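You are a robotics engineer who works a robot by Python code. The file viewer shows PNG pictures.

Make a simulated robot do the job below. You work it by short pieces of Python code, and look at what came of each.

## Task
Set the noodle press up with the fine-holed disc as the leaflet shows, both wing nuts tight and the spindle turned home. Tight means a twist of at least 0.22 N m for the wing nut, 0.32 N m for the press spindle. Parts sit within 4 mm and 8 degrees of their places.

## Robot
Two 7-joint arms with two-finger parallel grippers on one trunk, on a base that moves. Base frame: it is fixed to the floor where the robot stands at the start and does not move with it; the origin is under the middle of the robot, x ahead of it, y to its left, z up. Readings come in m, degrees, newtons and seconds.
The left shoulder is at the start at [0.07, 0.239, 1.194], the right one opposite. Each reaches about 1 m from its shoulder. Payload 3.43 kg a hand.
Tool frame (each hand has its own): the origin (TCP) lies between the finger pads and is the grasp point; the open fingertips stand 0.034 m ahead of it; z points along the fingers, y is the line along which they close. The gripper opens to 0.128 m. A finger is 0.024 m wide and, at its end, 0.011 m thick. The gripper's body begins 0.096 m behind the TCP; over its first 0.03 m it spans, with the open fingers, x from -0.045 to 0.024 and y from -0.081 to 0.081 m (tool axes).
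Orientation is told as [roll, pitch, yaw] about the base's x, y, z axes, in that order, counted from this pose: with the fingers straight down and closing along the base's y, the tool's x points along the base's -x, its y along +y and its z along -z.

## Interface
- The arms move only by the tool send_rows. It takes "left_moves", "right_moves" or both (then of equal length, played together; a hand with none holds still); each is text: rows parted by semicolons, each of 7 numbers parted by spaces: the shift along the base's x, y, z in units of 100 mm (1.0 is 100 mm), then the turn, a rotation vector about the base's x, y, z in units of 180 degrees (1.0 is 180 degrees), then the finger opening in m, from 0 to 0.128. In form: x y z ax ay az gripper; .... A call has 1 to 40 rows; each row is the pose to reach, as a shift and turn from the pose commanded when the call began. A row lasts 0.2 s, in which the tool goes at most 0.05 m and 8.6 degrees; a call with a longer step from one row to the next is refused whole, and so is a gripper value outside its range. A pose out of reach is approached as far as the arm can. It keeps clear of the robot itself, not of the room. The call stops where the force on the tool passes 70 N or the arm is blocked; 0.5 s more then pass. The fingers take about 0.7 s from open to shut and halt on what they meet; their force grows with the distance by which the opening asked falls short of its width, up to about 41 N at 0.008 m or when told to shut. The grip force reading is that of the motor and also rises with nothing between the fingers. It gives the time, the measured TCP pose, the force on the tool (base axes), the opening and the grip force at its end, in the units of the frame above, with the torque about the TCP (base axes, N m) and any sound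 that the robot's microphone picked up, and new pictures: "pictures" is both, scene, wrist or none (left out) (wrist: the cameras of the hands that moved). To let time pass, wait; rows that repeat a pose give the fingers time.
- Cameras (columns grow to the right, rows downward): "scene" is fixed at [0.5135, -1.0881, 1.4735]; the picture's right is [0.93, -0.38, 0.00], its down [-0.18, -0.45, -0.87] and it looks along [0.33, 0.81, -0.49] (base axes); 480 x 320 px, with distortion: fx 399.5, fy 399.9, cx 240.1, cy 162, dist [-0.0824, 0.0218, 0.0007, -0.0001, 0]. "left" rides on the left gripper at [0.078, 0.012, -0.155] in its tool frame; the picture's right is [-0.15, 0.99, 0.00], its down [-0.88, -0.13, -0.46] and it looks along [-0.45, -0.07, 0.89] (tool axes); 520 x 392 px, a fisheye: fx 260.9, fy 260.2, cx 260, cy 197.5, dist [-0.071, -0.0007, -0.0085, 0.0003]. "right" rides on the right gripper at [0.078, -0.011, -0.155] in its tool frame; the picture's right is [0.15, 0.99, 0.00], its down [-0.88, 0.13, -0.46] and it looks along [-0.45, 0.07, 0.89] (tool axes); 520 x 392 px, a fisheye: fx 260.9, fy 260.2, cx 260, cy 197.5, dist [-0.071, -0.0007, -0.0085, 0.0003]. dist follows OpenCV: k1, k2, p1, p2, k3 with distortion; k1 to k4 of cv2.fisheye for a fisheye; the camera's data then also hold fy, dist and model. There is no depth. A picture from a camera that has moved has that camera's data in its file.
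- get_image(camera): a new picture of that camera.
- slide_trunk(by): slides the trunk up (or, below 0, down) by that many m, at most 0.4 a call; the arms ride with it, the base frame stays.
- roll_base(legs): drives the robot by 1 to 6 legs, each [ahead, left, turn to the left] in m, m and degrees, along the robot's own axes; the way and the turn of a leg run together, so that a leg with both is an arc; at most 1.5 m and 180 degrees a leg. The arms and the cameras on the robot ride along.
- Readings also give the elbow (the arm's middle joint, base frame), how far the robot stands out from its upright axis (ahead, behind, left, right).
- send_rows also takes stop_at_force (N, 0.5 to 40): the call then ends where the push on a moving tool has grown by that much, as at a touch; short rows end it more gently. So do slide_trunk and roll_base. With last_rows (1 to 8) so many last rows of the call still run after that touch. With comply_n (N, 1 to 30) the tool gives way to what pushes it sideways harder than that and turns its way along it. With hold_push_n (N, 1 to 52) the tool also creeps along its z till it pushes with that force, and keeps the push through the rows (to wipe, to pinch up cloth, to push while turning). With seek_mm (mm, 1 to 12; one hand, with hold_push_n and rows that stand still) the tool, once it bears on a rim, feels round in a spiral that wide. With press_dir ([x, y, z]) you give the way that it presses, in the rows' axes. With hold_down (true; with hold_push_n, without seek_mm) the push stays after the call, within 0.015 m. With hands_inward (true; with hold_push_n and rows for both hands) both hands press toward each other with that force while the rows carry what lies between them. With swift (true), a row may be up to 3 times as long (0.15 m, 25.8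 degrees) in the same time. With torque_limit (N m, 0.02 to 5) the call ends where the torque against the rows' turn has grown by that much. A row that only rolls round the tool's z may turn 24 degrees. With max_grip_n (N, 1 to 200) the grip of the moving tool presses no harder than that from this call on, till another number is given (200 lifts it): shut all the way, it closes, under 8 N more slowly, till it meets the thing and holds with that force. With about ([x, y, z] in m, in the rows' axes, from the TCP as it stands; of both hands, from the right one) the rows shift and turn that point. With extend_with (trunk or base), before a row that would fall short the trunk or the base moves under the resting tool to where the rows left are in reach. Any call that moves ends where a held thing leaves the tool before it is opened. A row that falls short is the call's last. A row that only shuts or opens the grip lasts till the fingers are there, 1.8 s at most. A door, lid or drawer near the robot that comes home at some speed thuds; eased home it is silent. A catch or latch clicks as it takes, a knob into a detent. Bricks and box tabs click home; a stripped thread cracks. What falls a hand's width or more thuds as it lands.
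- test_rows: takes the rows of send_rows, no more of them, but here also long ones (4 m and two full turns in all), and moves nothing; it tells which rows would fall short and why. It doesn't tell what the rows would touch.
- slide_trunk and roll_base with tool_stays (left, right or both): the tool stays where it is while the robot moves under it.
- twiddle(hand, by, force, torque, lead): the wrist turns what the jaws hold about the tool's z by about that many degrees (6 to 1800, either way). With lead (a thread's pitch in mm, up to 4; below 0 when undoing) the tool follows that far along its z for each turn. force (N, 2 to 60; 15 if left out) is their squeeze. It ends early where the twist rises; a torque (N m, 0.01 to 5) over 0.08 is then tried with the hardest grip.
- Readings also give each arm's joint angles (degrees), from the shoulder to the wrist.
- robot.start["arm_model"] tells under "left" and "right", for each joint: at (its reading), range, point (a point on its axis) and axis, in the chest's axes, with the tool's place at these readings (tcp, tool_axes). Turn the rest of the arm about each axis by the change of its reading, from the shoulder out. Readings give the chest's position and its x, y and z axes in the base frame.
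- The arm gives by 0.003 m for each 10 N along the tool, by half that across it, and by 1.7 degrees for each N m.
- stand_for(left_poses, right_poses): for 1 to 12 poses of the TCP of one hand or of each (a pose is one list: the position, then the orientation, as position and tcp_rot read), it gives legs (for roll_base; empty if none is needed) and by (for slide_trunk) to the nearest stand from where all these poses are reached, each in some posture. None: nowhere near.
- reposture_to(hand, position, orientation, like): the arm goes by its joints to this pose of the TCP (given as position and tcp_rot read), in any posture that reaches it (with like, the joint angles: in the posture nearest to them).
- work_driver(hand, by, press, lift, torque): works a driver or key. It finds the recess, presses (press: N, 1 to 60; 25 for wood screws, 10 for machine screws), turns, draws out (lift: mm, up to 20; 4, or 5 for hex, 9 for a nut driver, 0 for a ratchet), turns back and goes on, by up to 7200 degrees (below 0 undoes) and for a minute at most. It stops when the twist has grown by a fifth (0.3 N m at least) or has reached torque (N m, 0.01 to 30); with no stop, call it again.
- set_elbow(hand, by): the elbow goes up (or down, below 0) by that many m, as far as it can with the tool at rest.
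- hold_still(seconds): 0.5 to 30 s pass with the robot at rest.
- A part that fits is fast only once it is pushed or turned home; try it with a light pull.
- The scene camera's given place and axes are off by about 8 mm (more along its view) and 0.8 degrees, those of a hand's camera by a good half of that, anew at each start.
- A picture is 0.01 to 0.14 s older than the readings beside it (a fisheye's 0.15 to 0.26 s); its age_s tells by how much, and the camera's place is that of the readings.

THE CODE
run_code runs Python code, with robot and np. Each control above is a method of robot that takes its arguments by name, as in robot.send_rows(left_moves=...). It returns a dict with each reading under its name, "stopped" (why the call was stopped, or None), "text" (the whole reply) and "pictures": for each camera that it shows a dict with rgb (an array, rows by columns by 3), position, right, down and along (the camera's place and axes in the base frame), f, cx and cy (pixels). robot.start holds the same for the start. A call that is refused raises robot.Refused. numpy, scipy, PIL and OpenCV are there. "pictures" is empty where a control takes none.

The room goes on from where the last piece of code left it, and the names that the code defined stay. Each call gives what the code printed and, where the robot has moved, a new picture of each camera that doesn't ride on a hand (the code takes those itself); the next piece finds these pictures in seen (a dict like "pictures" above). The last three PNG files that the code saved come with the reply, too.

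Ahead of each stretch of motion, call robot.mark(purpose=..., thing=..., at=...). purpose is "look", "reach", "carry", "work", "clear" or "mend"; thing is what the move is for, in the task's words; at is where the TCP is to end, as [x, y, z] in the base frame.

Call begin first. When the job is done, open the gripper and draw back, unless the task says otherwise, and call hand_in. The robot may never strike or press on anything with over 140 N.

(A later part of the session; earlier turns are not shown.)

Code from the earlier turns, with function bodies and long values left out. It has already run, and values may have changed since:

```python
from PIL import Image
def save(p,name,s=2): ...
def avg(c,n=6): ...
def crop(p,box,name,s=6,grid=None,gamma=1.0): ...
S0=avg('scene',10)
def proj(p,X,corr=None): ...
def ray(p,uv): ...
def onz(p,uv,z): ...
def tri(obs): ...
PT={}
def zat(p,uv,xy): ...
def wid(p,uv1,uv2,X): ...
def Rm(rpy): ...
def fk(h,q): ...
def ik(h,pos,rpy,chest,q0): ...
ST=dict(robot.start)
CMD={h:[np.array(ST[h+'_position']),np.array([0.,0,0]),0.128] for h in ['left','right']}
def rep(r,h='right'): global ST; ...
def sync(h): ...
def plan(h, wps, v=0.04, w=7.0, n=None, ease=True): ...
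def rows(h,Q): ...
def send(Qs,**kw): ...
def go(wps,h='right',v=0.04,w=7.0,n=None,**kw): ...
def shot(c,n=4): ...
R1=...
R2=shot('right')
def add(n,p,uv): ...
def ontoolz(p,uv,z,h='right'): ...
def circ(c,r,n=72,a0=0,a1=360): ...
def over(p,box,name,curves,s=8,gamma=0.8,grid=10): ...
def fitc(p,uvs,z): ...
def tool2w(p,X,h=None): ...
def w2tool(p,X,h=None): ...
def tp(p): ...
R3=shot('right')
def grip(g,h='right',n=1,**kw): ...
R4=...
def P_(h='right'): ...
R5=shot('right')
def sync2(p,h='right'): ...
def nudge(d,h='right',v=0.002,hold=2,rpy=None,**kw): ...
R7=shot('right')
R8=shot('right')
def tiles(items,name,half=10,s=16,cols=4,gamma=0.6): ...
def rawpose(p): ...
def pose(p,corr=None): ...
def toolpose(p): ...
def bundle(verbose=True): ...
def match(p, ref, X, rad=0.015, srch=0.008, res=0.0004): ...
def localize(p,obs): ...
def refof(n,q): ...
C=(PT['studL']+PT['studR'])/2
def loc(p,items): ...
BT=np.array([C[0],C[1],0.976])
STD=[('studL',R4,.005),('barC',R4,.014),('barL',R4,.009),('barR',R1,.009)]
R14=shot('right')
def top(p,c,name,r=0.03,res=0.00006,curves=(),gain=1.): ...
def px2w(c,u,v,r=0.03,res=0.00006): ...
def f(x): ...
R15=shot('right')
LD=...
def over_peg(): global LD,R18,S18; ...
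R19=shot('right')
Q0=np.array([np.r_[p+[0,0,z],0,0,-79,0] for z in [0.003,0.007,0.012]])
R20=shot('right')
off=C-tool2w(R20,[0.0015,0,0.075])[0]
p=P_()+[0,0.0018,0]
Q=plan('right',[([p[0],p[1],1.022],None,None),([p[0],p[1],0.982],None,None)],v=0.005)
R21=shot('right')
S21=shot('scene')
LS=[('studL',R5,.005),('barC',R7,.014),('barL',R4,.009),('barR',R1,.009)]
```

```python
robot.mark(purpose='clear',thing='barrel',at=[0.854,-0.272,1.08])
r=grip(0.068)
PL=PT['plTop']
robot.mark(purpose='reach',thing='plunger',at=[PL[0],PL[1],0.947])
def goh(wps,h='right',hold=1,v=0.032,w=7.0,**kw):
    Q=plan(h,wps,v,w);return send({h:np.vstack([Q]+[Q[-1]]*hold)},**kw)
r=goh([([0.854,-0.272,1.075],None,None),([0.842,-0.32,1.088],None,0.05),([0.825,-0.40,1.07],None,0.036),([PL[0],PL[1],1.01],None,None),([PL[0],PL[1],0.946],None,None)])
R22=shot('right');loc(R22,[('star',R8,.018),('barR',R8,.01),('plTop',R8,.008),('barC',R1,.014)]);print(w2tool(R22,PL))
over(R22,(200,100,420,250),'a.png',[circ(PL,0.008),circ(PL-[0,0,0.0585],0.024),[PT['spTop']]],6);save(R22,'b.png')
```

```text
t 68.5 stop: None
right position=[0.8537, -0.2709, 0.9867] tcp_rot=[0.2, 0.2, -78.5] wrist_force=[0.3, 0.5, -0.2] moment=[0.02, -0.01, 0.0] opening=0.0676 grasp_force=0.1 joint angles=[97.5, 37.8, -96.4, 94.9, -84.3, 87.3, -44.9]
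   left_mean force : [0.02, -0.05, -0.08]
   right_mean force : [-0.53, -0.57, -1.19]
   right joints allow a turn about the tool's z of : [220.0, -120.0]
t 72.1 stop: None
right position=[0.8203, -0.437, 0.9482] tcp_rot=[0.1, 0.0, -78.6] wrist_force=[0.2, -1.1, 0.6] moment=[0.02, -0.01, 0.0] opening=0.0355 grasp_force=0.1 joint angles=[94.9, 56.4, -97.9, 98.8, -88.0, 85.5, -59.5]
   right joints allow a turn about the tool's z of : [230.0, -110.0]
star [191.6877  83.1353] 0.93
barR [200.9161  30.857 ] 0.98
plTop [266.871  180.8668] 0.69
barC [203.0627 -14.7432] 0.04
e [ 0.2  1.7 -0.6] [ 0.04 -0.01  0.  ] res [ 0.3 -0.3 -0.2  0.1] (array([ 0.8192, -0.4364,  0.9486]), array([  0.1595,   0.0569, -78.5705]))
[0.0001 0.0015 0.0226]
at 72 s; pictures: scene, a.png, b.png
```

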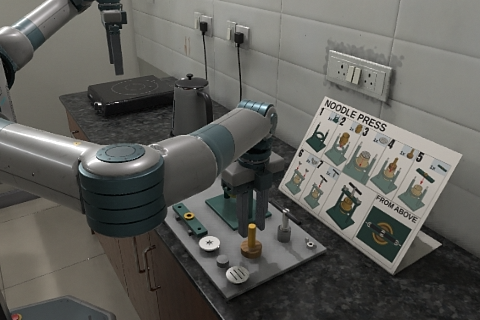

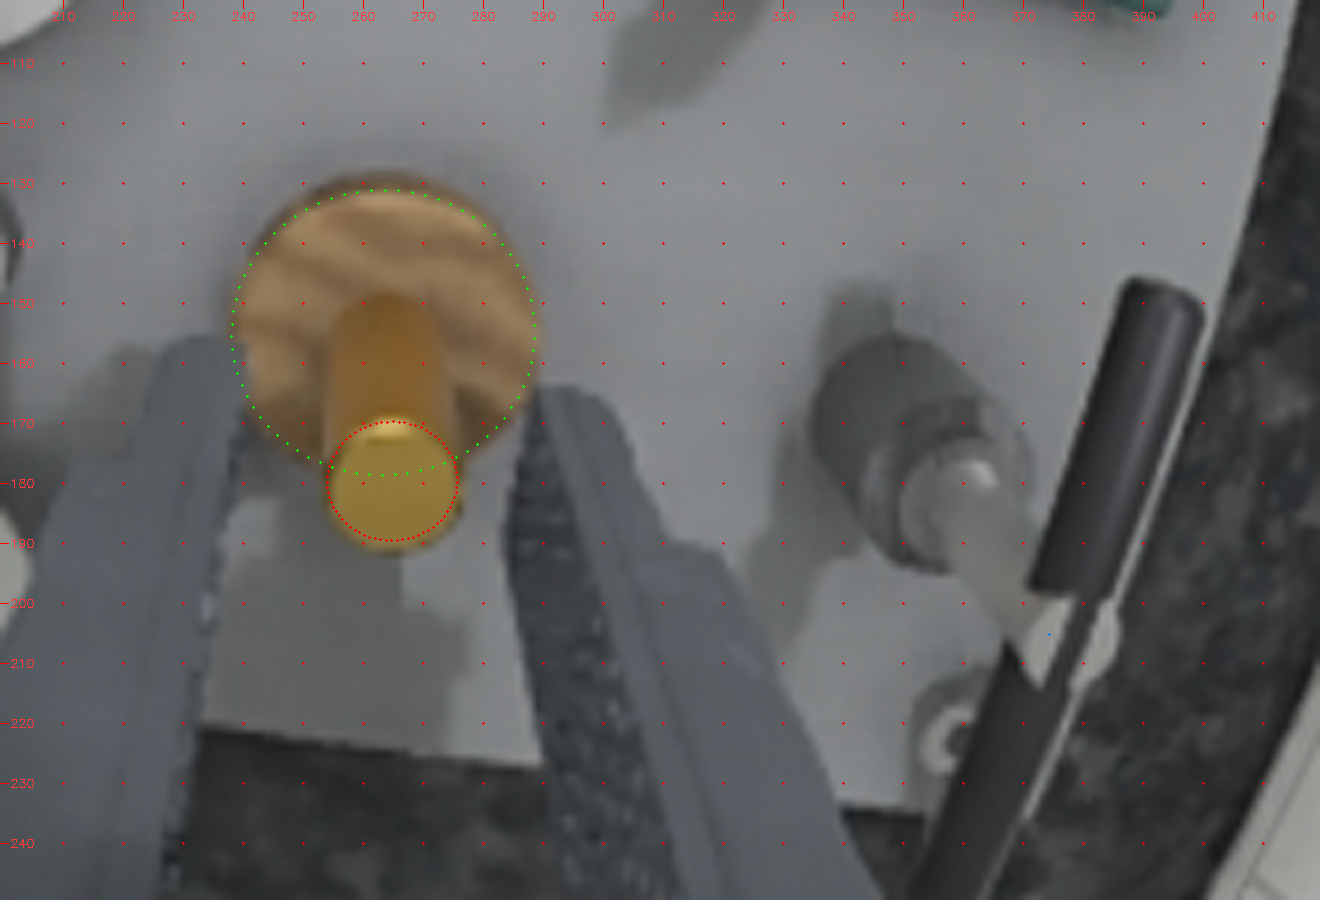

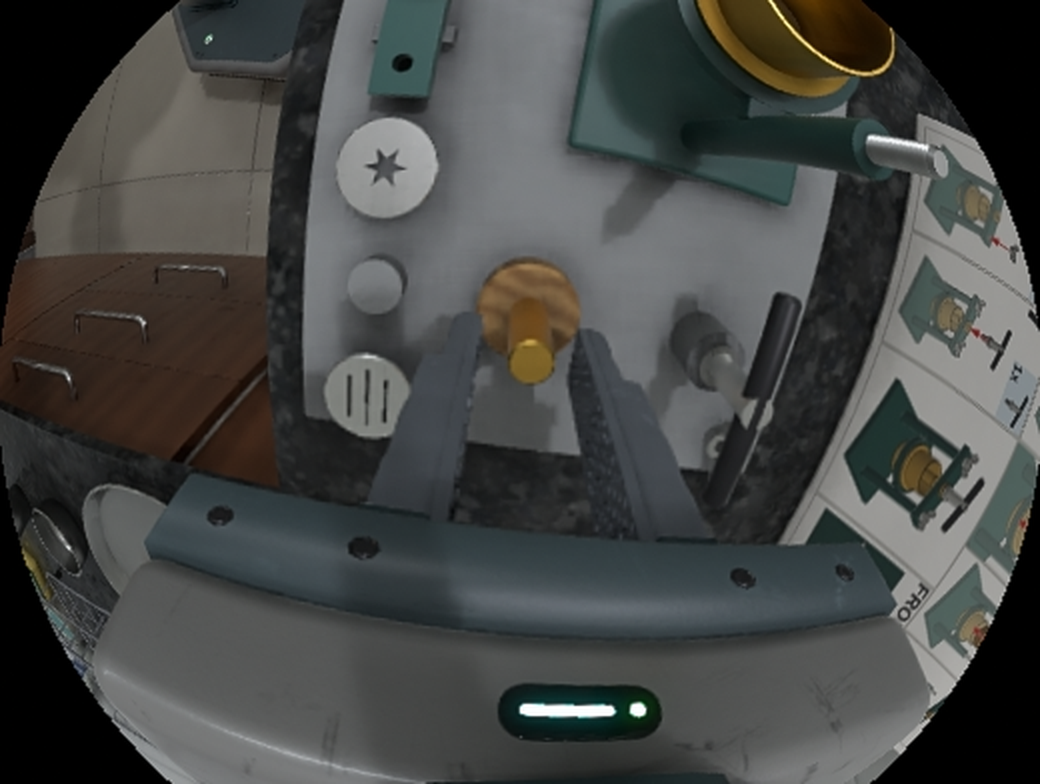

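```python
def closeat(d,g0,N,h='right'):
    p=P_(h)+d
    send({h:np.array([np.r_[p,CMD[h][1],g0]])});return grip(0.0,h,max_grip_n=N)
r=closeat([0.001,0,-0.0015],0.026,25)
R23=shot('right');LD2=[('star',R8,.018),('barR',R8,.01)];loc(R23,LD2)
plz=tp(R23)[0][2]-0.8493;print('bottom at tool z',plz)
robot.mark(purpose='carry',thing='plunger into the barrel',at=[C[0],C[1],1.012])
if 0.012<ST['right_opening']<0.02:
    r=goh([([0.8205,-0.434,1.0],None,None),([0.80,-0.36,1.085],None,None),([0.812,-0.285,1.105],None,None),([C[0]+.0008,C[1]+.0008,1.102],None,None),([C[0]+.0008,C[1]+.0008,1.087],None,None)],v=0.028)
    R24=shot('right');S24=shot('scene');loc(R24,STD)
    over(R24,(215,80,320,220),'a.png',[circ(tool2w(R24,[0,0,plz-0.0767])[0],0.008),circ(tool2w(R24,[0,0,plz-0.018])[0],0.0243),circ(BT,0.028),[PT['studL'],PT['studR']]],8)
    over(S24,(200,115,280,205),'b.png',[circ(BT,0.028),circ(tool2w(R24,[0,0,plz])[0],0.0243)],10)
    print('off',BT-tool2w(R24,[0,0,plz])[0])
```

```text
t 73.1 stop: None
right position=[0.8219, -0.4364, 0.9455] tcp_rot=[0.0, 0.1, -78.6] wrist_force=[0.0, -0.3, -0.6] moment=[0.01, -0.01, 0.01] opening=0.0266 grasp_force=0.0 joint angles=[94.7, 56.0, -97.9, 98.2, -88.0, 85.4, -59.7]
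   right joints allow a turn about the tool's z of : [230.0, -110.0]
t 73.9 stop: None
right position=[0.8219, -0.4361, 0.9452] tcp_rot=[0.2, -0.1, -78.6] wrist_force=[0.2, -0.6, -0.2] moment=[-0.02, -0.04, -0.03] opening=0.0172 grasp_force=22.8 joint angles=[94.7, 56.1, -97.9, 98.4, -88.3, 85.3, -59.5]
   left_mean force : [-0.08, -0.2, -0.1]
   right_mean force : [0.05, -0.2, 0.11]
   right joints allow a turn about the tool's z of : [230.0, -110.0]
star [188.0814  83.0026] 0.94
barR [197.2436  30.4494] 0.98
e [ 0.4  1.5 -0.2] [ 0.04 -0.01  0.01] res [ 0.3 -0.1 -0.2 -0. ] (array([ 0.8217, -0.4357,  0.9451]), array([  0.1294,  -0.0024, -78.5785]))
bottom at tool z 0.09579232965008833
t 77.2 stop: None
right position=[0.8562, -0.2698, 1.0891] tcp_rot=[0.3, 0.0, -78.7] wrist_force=[0.5, 0.1, -1.6] moment=[-0.02, 0.02, -0.01] opening=0.0172 grasp_force=22.6 joint angles=[105.0, 36.3, -92.6, 91.4, -78.1, 95.7, -46.2]
   right joints allow a turn about the tool's z of : [220.0, -120.0]
studL [271.473  103.8919] 0.93
barC [166.7361 110.8682] 0.95
barL [171.7449  75.6095] 0.99
barR [165.1535 144.4849] 0.94
e [-0.8 -0.2 -0.9] [ 0.02 -0.    0.02] res [-0.1 -0.  -0.1  0.2 -0.1  0.1  0.5 -0.3] (array([ 0.8552, -0.2703,  1.088 ]), array([  0.2576,  -0.033 , -78.613 ]))
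off [-0.0012 -0.0014 -0.0162]
at 77 s; pictures: scene, a.png, b.png
```

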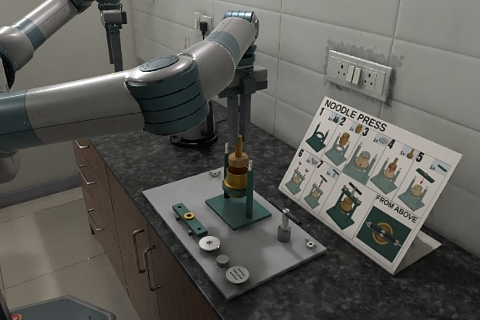

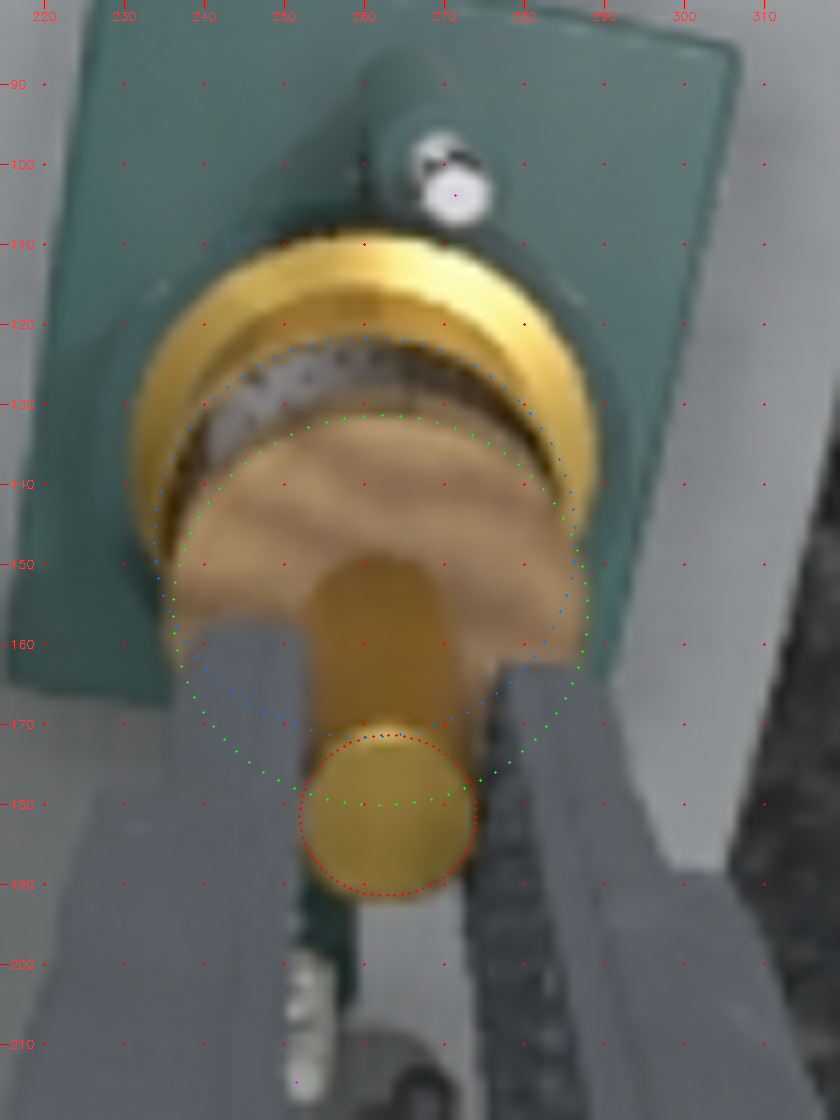

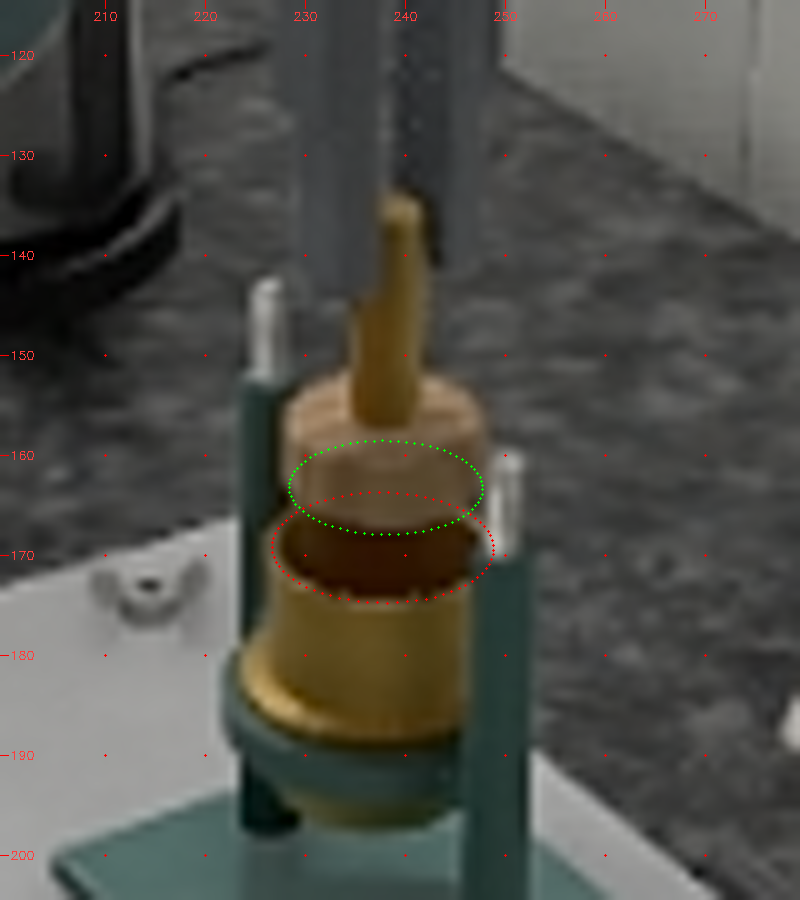

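```python
p=P_()+[-0.001,-0.0011,0]
Q=plan('right',[([p[0],p[1],1.078],None,None),([p[0],p[1],1.005],None,None)],v=0.005)
r=send({'right':np.vstack([Q,Q[-1],Q[-1]])},stop_at_force=8)
R25=shot('right');S25=shot('scene');loc(R25,LS)
over(R25,(200,90,330,240),'a.png',[circ(BT,0.028),circ(tool2w(R25,[0,0,plz-0.0767])[0],0.008)],7);over(S25,(200,125,280,225),'b.png',[circ(BT,0.028)],10)
```

```text
t 81.5 stop: None
right position=[0.8545, -0.2716, 1.0081] tcp_rot=[0.3, 0.1, -78.7] wrist_force=[-0.8, 2.7, 5.2] moment=[0.08, 0.08, -0.03] opening=0.0172 grasp_force=22.4 joint angles=[99.1, 37.6, -95.6, 94.4, -83.1, 89.0, -45.1]
   left_mean force : [-0.08, 0.07, -0.21]
   right_mean force : [-0.1, 1.79, 3.0]
   right joints allow a turn about the tool's z of : [220.0, -120.0]
studL [281.8727 119.477 ] 0.67
barC [145.3688 120.7822] 0.96
barL [151.4096  76.4877] 0.99
barR [146.0591 161.1214] 0.98
e [ 1.4 -0.5 -0.5] [-0.   -0.04  0.04] res [ 0.1  0.1 -0.2  0.1  0.2 -0.1] (array([ 0.8546, -0.2717,  1.0079]), array([  0.2846,   0.0961, -78.5517]))
at 81 s; pictures: scene, a.png, b.png
```

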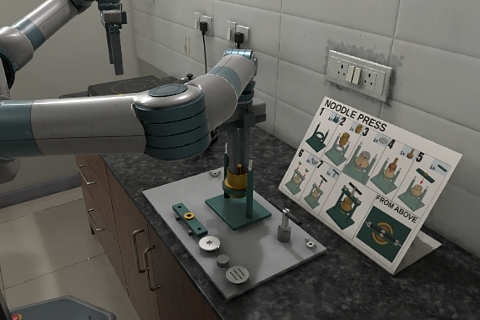

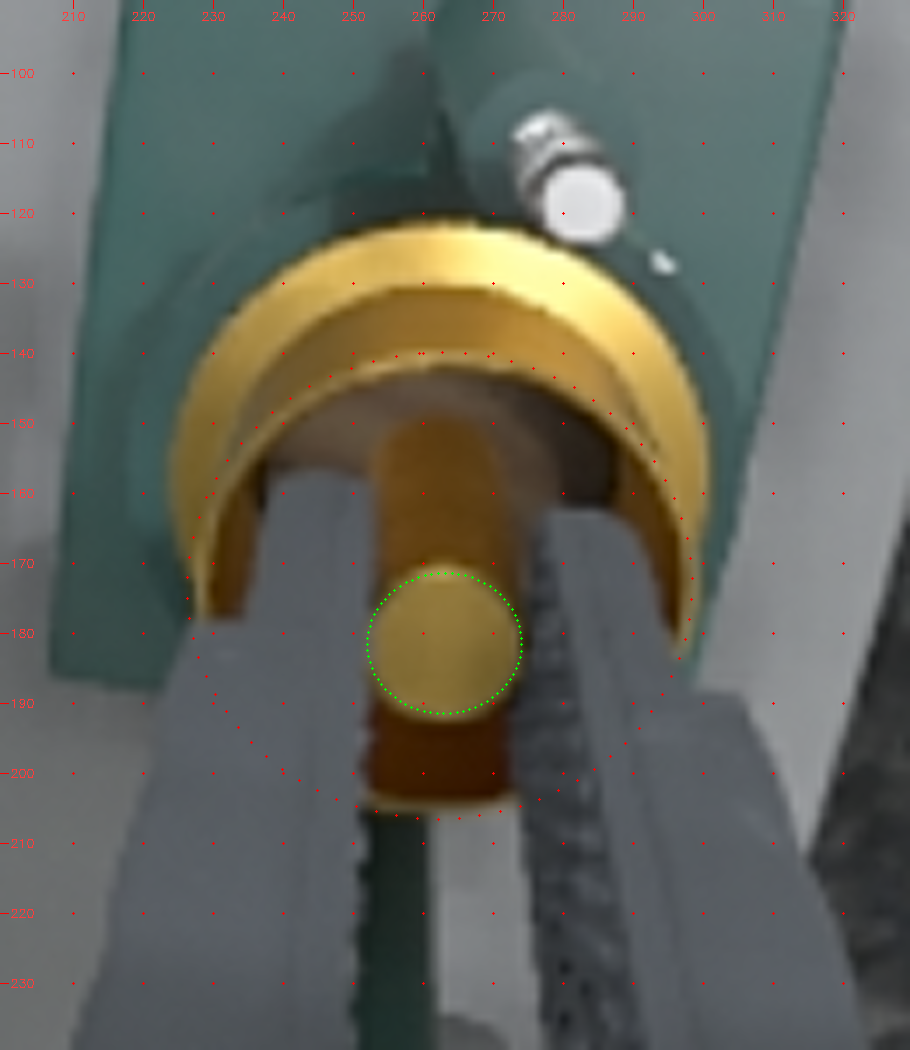

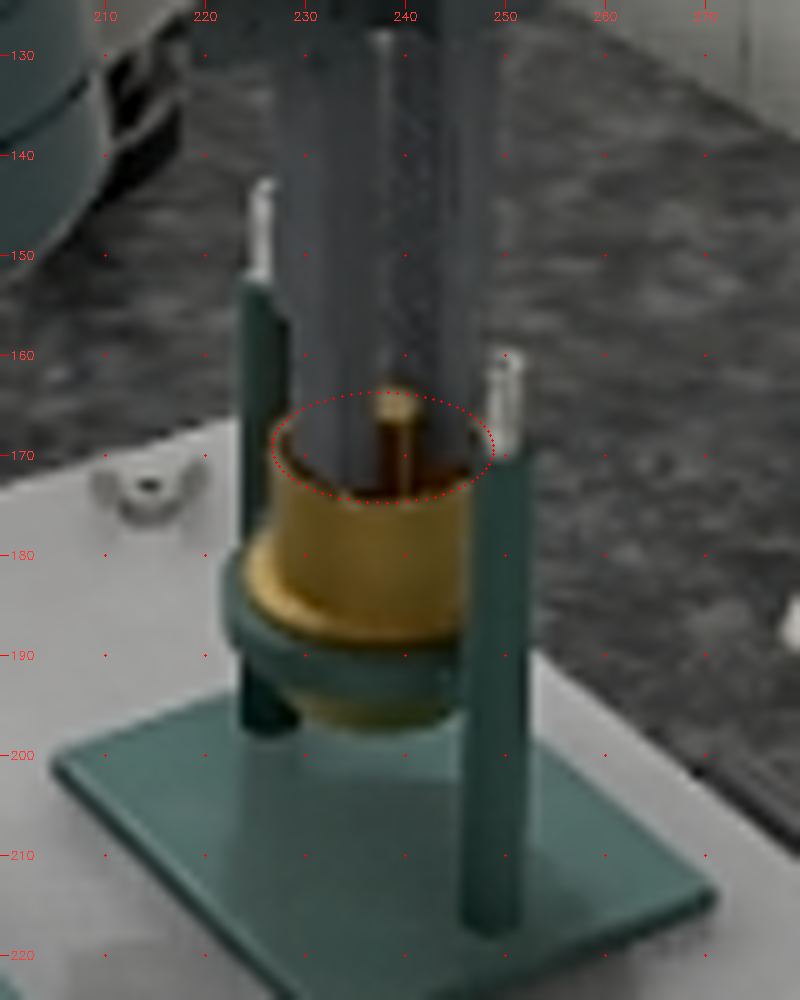

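```python
robot.mark(purpose='clear',thing='plunger',at=[0.854,-0.272,1.05])
r=grip(0.024)
BC=(PT['barL']+PT['barR'])/2
robot.mark(purpose='reach',thing='crossbar',at=[BC[0],BC[1],0.895])
r=goh([([0.8543,-0.272,1.05],None,None),([0.81,-0.28,1.055],None,0.04),([0.73,-0.286,1.01],None,0.05),([BC[0],BC[1],0.955],[0,0,-79.2],None),([BC[0],BC[1],0.894],None,None)],v=0.03)
R26=shot('right');LB=[('barC',R7,.014),('barL',R4,.009),('barR',R8,.009),('star',R8,.018)];loc(R26,LB);print(w2tool(R26,PT['barL']),w2tool(R26,PT['barR']))
over(R26,(200,70,340,270),'a.png',[circ(PT['barL'],0.0045),circ(PT['barR'],0.0045),circ(PT['barC'],0.006)],6);save(R26,'b.png')
```

```text
t 82.8 stop: None
right position=[0.8547, -0.2718, 1.0078] tcp_rot=[0.3, 0.1, -78.7] wrist_force=[0.6, 0.4, -1.1] moment=[0.07, 0.01, -0.01] opening=0.0246 grasp_force=0.7 joint angles=[99.1, 37.6, -95.5, 94.5, -83.1, 89.1, -45.1]
   left_mean force : [0.06, -0.04, -0.09]
   right_mean force : [0.91, 1.15, -0.1]
   right joints allow a turn about the tool's z of : [220.0, -120.0]
t 85.9 stop: None
right position=[0.714, -0.2863, 0.8941] tcp_rot=[0.2, 0.1, -79.0] wrist_force=[0.1, 0.6, 1.0] moment=[-0.05, -0.04, 0.0] opening=0.0488 grasp_force=0.1 joint angles=[90.6, 48.3, -101.1, 122.5, -95.9, 80.7, -26.3]
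   right joints allow a turn about the tool's z of : [200.0, -140.0]
barC [265.7569 186.649 ] 0.65
barL [278.3018 111.6779] 0.97
barR [254.7368 241.2505] 0.98
star [249.4299 272.7401] 0.31
e [ 1.3 -0.3 -0.4] [-0.   -0.02  0.05] res [-0.2  0.1  0.3 -0. ] (array([ 0.714 , -0.2864,  0.8945]), array([  0.2359,  -0.0216, -79.0584]))
[0.0522 0.002  0.0198] [-0.0549  0.0022  0.0199]
at 86 s; pictures: scene, a.png, b.png
```

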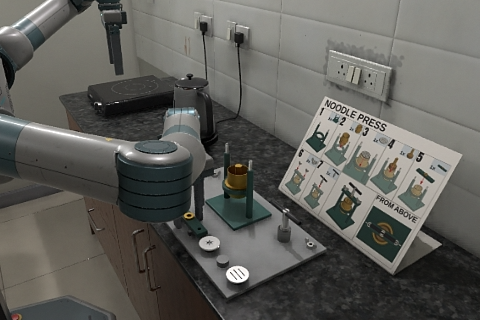

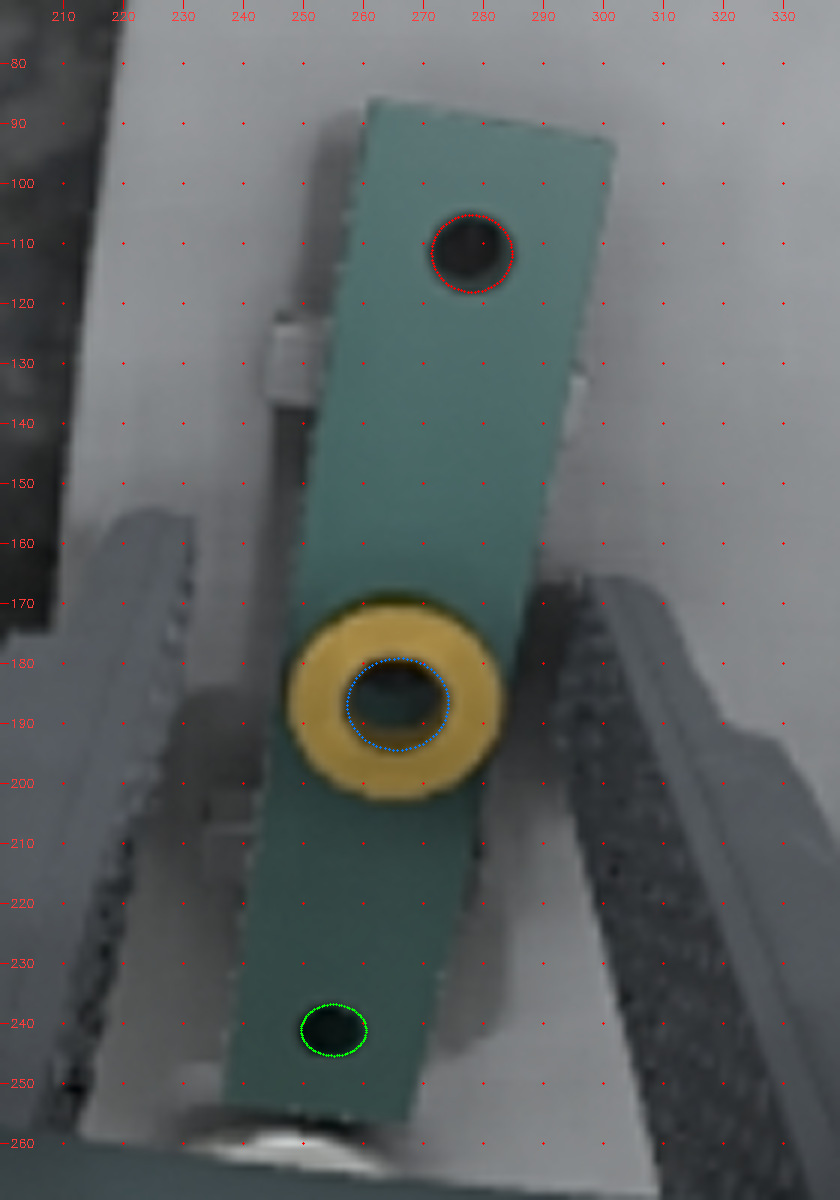

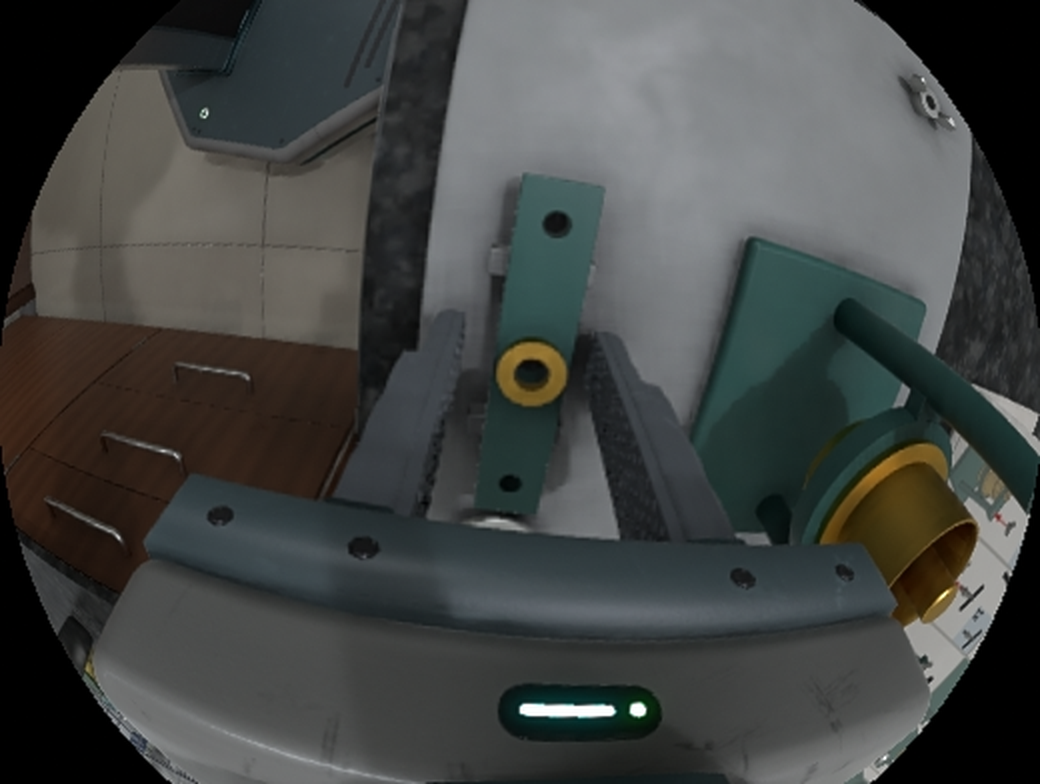

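```python
r=closeat([0.002,-0.0008,0],0.038,35)
R27=shot('right');loc(R27,[('barL',R4,.009),('barR',R8,.009),('nutL',R4,.01)]);bz=tp(R27)[0][2]-0.8747;print(bz)
robot.mark(purpose='carry',thing='crossbar onto the two studs',at=[C[0],C[1],1.031])
if 0.022<ST['right_opening']<0.032:
    r=goh([([0.719,-0.288,0.96],None,None),([0.76,-0.283,1.07],None,None),([0.82,-0.276,1.09],None,None),([C[0],C[1],1.085],[0,0,-79.5],None),([C[0],C[1],1.068],None,None)],v=0.028)
    R28=shot('right');S28=shot('scene')
    save(R28,'a.png');over(R28,(220,80,320,260),'b.png',[circ(PT['studL'],0.004),circ(PT['studR'],0.004)],6)
    over(S28,(200,115,280,205),'c.png',[],10)
```

```text
t 86.8 stop: None
right position=[0.7156, -0.2864, 0.8947] tcp_rot=[0.1, 0.1, -79.0] wrist_force=[-0.7, 0.3, -0.1] moment=[-0.01, 0.01, -0.02] opening=0.038 grasp_force=0.0 joint angles=[90.6, 48.3, -101.0, 122.1, -95.7, 80.7, -26.8]
   right joints allow a turn about the tool's z of : [200.0, -140.0]
t 87.7 stop: None
right position=[0.7154, -0.2867, 0.8948] tcp_rot=[0.1, 0.1, -79.0] wrist_force=[-1.0, -0.6, 0.4] moment=[0.04, 0.0, -0.02] opening=0.028 grasp_force=33.2 joint angles=[90.6, 48.3, -101.0, 122.1, -95.7, 80.7, -26.8]
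   left_mean force : [0.18, 0.16, 0.25]
   right_mean force : [-0.22, 0.32, -0.02]
   right joints allow a turn about the tool's z of : [200.0, -140.0]
barL [276.1217 108.9846] 0.96
barR [252.8116 239.9159] 0.94
nutL [463.9504  48.8937] 0.74
e [-0.2  0.3  0.3] [ 0.03 -0.01  0.09] res [-0.3  0.1  0.4 -0.1  0.2 -0.2] (array([ 0.7161, -0.2877,  0.8941]), array([  0.185 ,   0.1208, -79.0943]))
0.019402936454238295
t 90.8 stop: None
right position=[0.8552, -0.2707, 1.0691] tcp_rot=[0.0, 0.0, -79.1] wrist_force=[0.9, 0.1, -3.5] moment=[-0.01, 0.0, -0.01] opening=0.028 grasp_force=32.9 joint angles=[103.5, 36.8, -93.0, 92.5, -79.2, 94.4, -45.3]
   right joints allow a turn about the tool's z of : [220.0, -120.0]
at 91 s; pictures: scene, a.png, b.png, c.png
```

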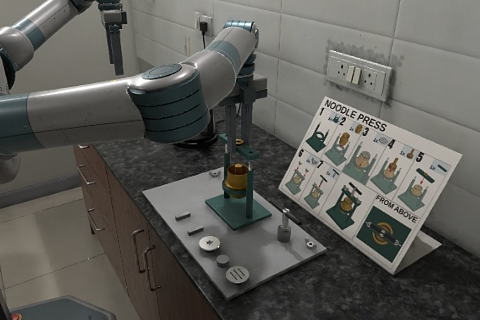

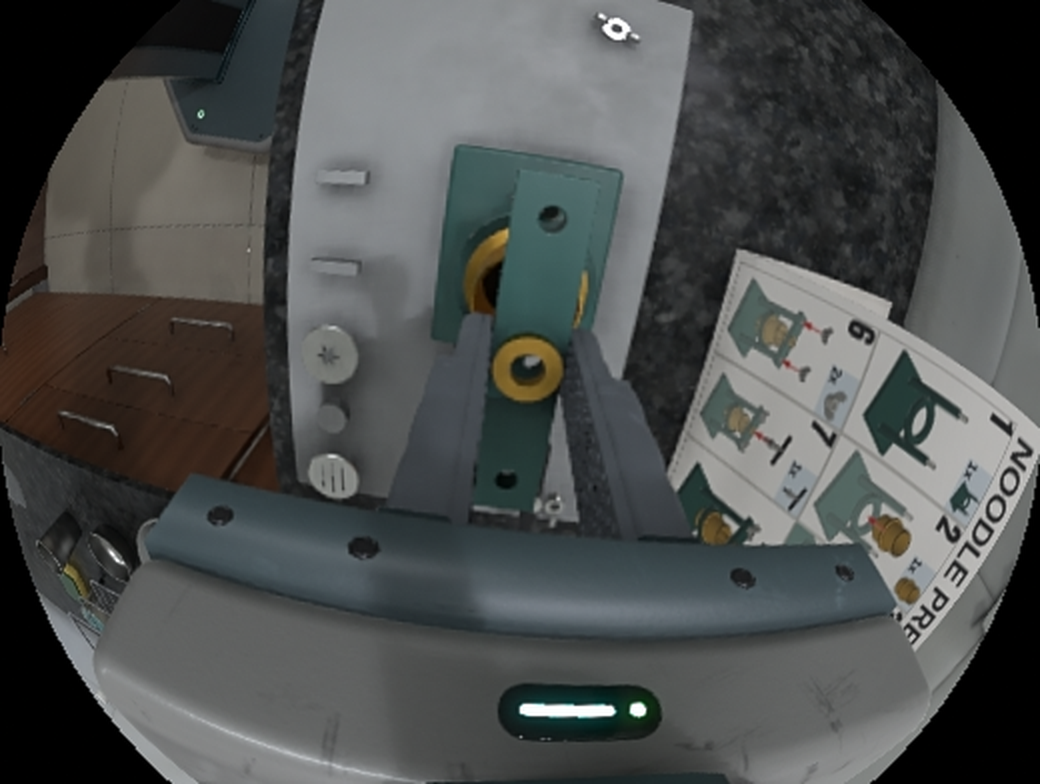

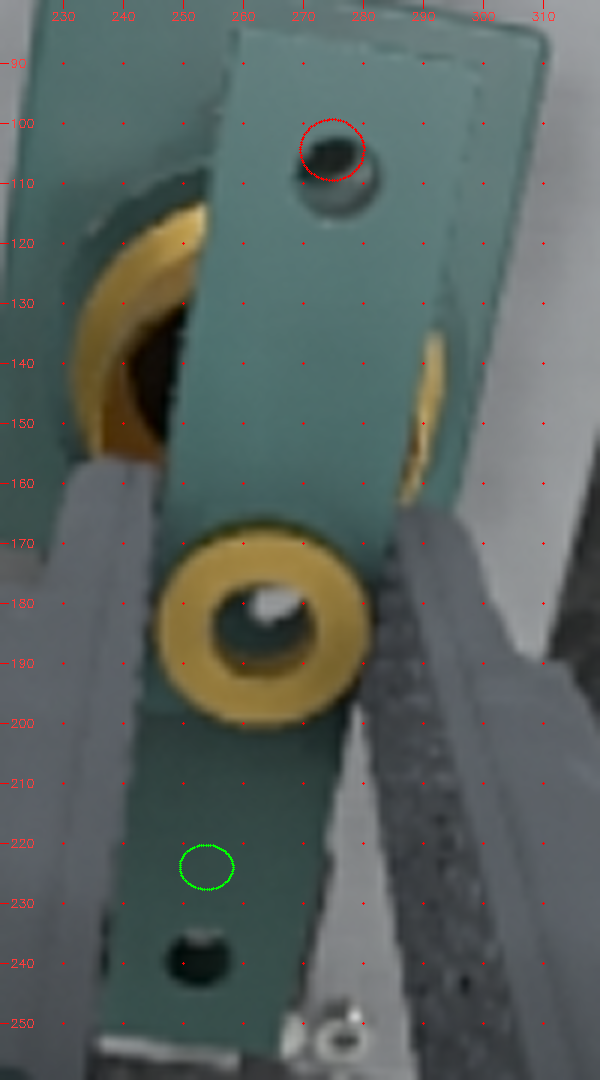

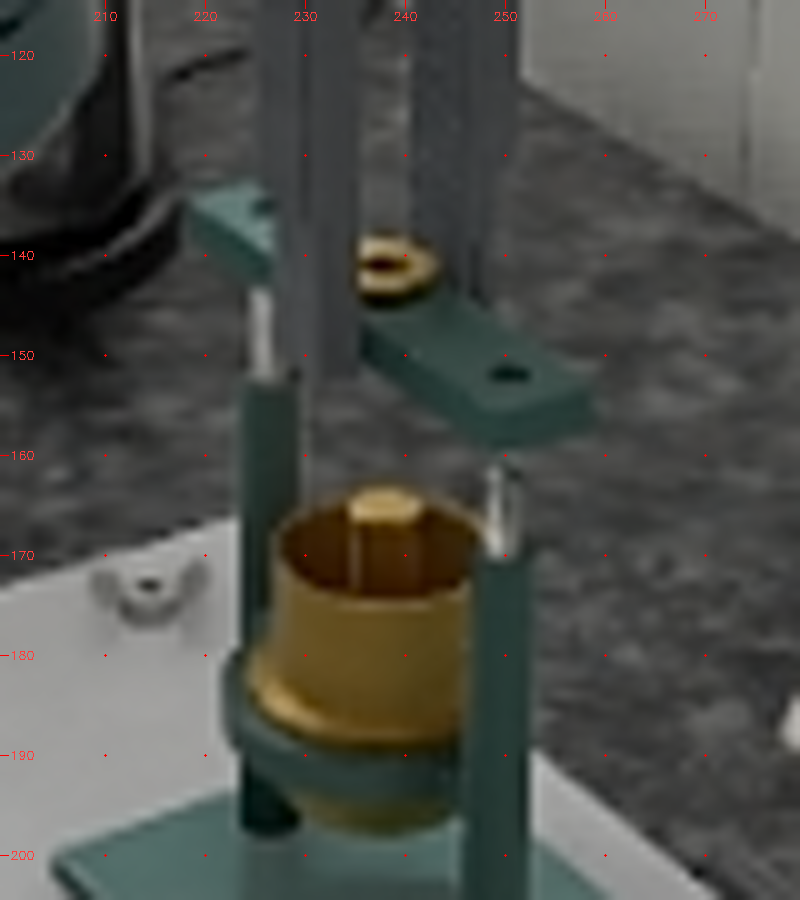

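```python
LM={}
def mklm(n,q,X,rad): LM[n]=(q,proj(q,X)[0],np.array(X),rad)
ex=np.array([np.cos(np.radians(11)),np.sin(np.radians(11)),0]);ey=np.array([-ex[1],ex[0],0])
mklm('pNL',R20,PT['plateNL'],.012);mklm('pFL',R20,PT['plateNL']+0.117*ex,.012);mklm('star',R14,PT['star'],.018);mklm('nutL',R20,PT['nutL'],.012);mklm('tFL',R14,PT['trayFL'],.012);mklm('slot',R14,2*PT['fine']-PT['star'],.02)
def loc2(p,names=None,extra=()):
    ob=list(extra);p['e']=np.zeros(6)
    for n in names or LM:
        q,uv0,X,rad=LM[n];u=proj(p,X)[0]
        if not(5<u[0]<515 and 5<u[1]<265): continue
        uv,sc=match(p,(q,uv0),X,rad);print(n,np.round(uv,1),round(float(sc),2),end='; ')
        if sc>0.8: ob.append((X,uv))
    print();localize(p,ob)
loc2(R28)
hz=tp(R28)[0][2]-0.0197
hl=onz(R28,(275.9,108.9),hz);hr=onz(R28,(252.5,239.2),hz);print(hl,hr,np.linalg.norm(hl-hr));print(PT['studL']-hl,PT['studR']-hr)
print('scene',onz(S28,(250.3,151.8),hz))
HL=w2tool(R28,hl);HR=w2tool(R28,hr);print(HL,HR)
```

```text
pNL [228.5  72.3] 0.99; pFL [311.3  85.7] 0.98; star [163.3 177.3] 0.9; nutL [308.  14.] 0.91; slot [169.5 241.2] 0.42; 
e [-0.4  0.4  0.4] [0.02 0.01 0.05] res [-0.3  0.1  0.2 -0.1  0.1  0.1 -0.1 -0.1] (array([ 0.8535, -0.2721,  1.0695]), array([  0.0947,   0.    , -79.0686]))
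[ 0.8435 -0.2191  1.0498] [ 0.8634 -0.3241  1.0498] 0.10688465773894495
[ 0.0009  0.0002 -0.0235] [ 0.0011 -0.0003 -0.0236]
scene [ 0.8632 -0.3259  1.0498]
[0.0539 0.0002 0.0197] [-0.053  -0.0002  0.0197]
at 91 s; pictures: none, as the robot has not moved
```

```python
r=nudge([0.0009,0,-0.010],v=0.005,hold=1,stop_at_force=4)
R29=shot('right');loc2(R29,['pNL','pFL','star','nutL'])
oL=PT['studL']-tool2w(R29,HL)[0];oR=PT['studR']-tool2w(R29,HR)[0];print(oL,oR)
o=(oL+oR)/2
if np.hypot(*o[:2])<0.0015:
    p=P_()+[o[0],o[1],0]
    Q=plan('right',[([p[0],p[1],p[2]-0.001],None,None),([p[0],p[1],1.025],None,None)],v=0.003)
    r=send({'right':np.vstack([Q,Q[-1],Q[-1]])},stop_at_force=9)
    R29=shot('right');loc2(R29,['pNL','pFL','star','nutL']);print(PT['studL']-tool2w(R29,HL)[0],PT['studR']-tool2w(R29,HR)[0])
over(R29,(220,80,320,260),'b.png',[circ(PT['studL'],0.004,24),circ(PT['studR'],0.004,24)],6)
S29=shot('scene');over(S29,(200,115,280,205),'c.png',[],10)
```

```text
t 91.9 stop: None
right position=[0.8556, -0.2705, 1.0598] tcp_rot=[0.0, 0.0, -79.1] wrist_force=[-0.6, -0.5, -3.8] moment=[-0.02, 0.02, 0.01] opening=0.028 grasp_force=32.9 joint angles=[102.7, 36.9, -93.2, 92.6, -79.9, 93.7, -45.3]
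   right joints allow a turn about the tool's z of : [220.0, -120.0]
pNL [226.2  72.4] 0.99; pFL [311.2  85.8] 0.99; star [160.3 179.9] 0.9; nutL [307.7  12.5] 0.92; 
e [ 0.2 -0.1  0.9] [-0.01 -0.01 -0.  ] res [-0.1  0.1  0.2 -0.  -0.1  0.   0.  -0. ] (array([ 0.8551, -0.2714,  1.0599]), array([  0.1622,   0.0131, -79.0537]))
[-0.0007 -0.0005 -0.0139] [-0.0005 -0.0009 -0.014 ]
t 95.1 stop: stopped in row 14 (right hand): the force on the tool changed by as much as was asked; the commanded pose now lies on the row's line, as far along as the tool got
right position=[0.8541, -0.2694, 1.0326] tcp_rot=[0.0, 0.1, -79.1] wrist_force=[-1.7, 0.2, -1.4] moment=[0.0, -0.02, 0.02] opening=0.028 grasp_force=32.6 joint angles=[100.4, 37.2, -93.8, 93.5, -81.8, 91.8, -44.8]
   right joints allow a turn about the tool's z of : [220.0, -120.0]
   stopped in row 14 (right hand) : the force on the tool changed by as much as was asked; the commanded pose now lies on the row's line, as far along as the tool got
pNL [223.4  72.7] 0.99; pFL [315.4  87.9] 0.98; star [154.  188.4] 0.89; nutL [311.5   8.5] 0.92; 
e [-1.1  0.   0.8] [-0.    0.04  0.07] res [-0.3  0.3  0.3 -0.4  0.   0.1 -0.1 -0. ] (array([ 0.8551, -0.2707,  1.0319]), array([  0.1527,   0.0926, -79.1038]))
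[-0.0006 -0.0013  0.014 ] [-0.0004 -0.0016  0.0141]
at 95 s; pictures: scene, b.png, c.png
```

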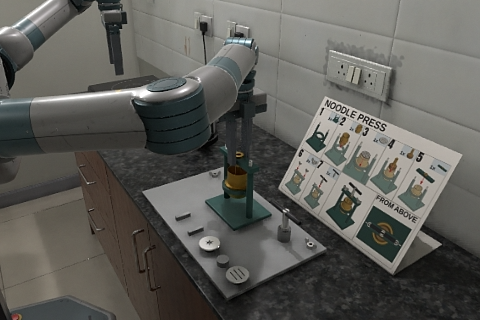

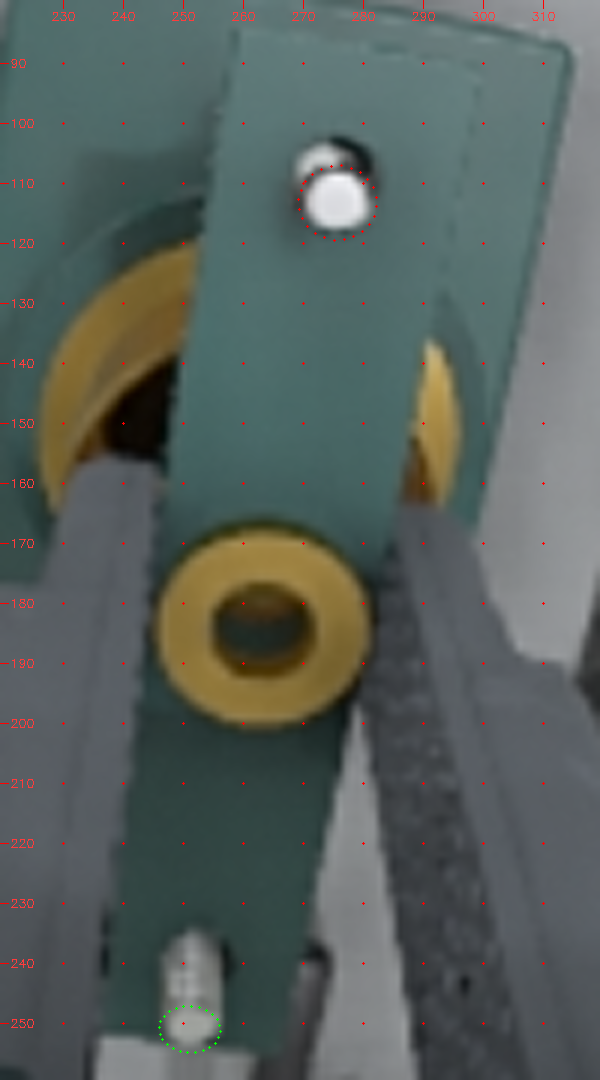

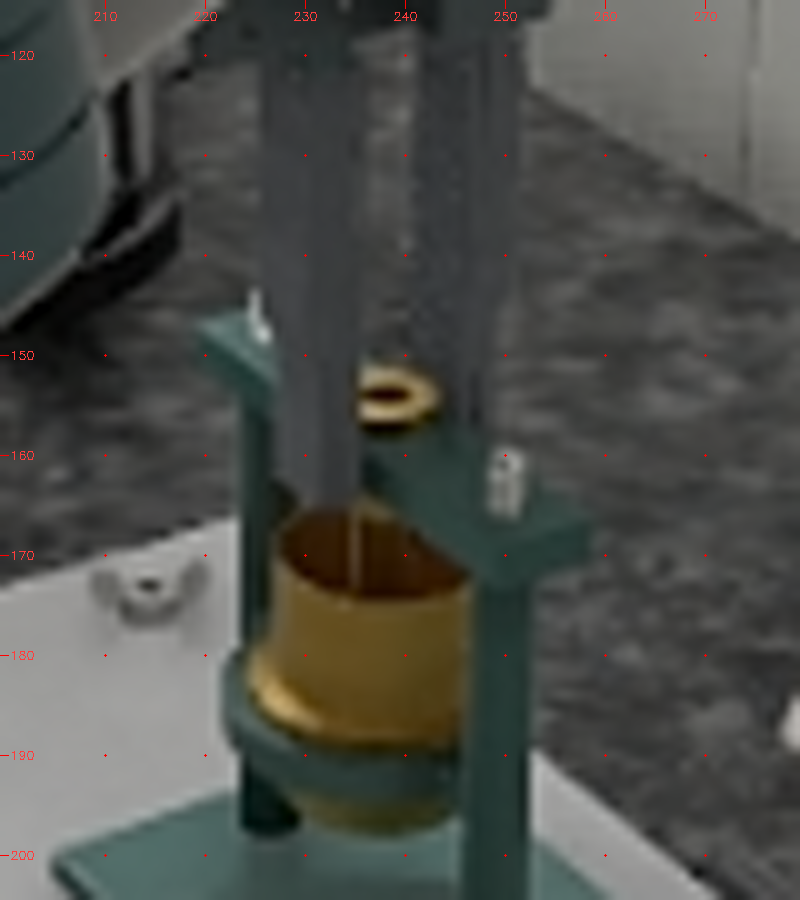

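```python
CMD['right'][0]=np.array([0.8548,-0.2707,1.032]);CMD['right'][1]=np.array([0.,0,-79.5])
robot.mark(purpose='work',thing='press the crossbar home',at=[C[0],C[1],1.032])
r=nudge([-0.0004,-0.0008,-0.003],v=0.003,hold=2)
robot.mark(purpose='clear',thing='crossbar',at=[C[0],C[1],1.08])
r=grip(0.042)
NL=PT['nutL']
ims=[]
for q in [R3,R2,R28]:
    top(q,NL+[0,0,0.007],'/tmp/t.bmp',r=0.025,res=0.0001);ims.append(np.array(Image.open('/tmp/t.bmp')))
Image.fromarray(np.hstack(ims)).save('a.png')
NR=tri([(S0,(310.1,243.6)),(R8,(413.6,241.8)),(R28,(276.3,252.8))]);print(NR,onz(S0,(310.1,243.6),NL[2]),onz(R28,(276.3,252.8),NL[2]))
ims=[]
for q in [R15,R14,R24]:
    top(q,NR+[0,0,0.007],'/tmp/t.bmp',r=0.025,res=0.0001);ims.append(np.array(Image.open('/tmp/t.bmp')))
Image.fromarray(np.hstack(ims)).save('b.png')
crop(R26,(440,25,490,75),'c.png',16)
```

```text
t 96.0 stop: None
right position=[0.8541, -0.2694, 1.0326] tcp_rot=[0.1, 0.1, -79.1] wrist_force=[-0.2, 1.4, 5.3] moment=[0.02, 0.01, -0.01] opening=0.028 grasp_force=33.2 joint angles=[100.3, 37.2, -93.7, 93.5, -81.9, 91.7, -44.9]
   left_mean force : [-0.12, -0.31, -0.22]
   right_mean force : [0.59, 0.19, 3.38]
   right joints allow a turn about the tool's z of : [220.0, -120.0]
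t 98.1 stop: None
right position=[0.8555, -0.2714, 1.0317] tcp_rot=[-0.1, 0.1, -79.1] wrist_force=[0.2, 0.2, 0.1] moment=[0.02, 0.02, 0.0] opening=0.0418 grasp_force=0.0 joint angles=[100.4, 37.2, -93.7, 93.5, -81.8, 91.9, -44.9]
   left_mean force : [0.03, -0.02, 0.19]
   right_mean force : [0.2, 0.09, -0.46]
   right joints allow a turn about the tool's z of : [220.0, -120.0]
[ 0.9571 -0.473   0.8596] [ 0.9566 -0.475   0.8612] [ 0.9555 -0.4721  0.8612]
at 98 s; pictures: scene, a.png, b.png, c.png
```

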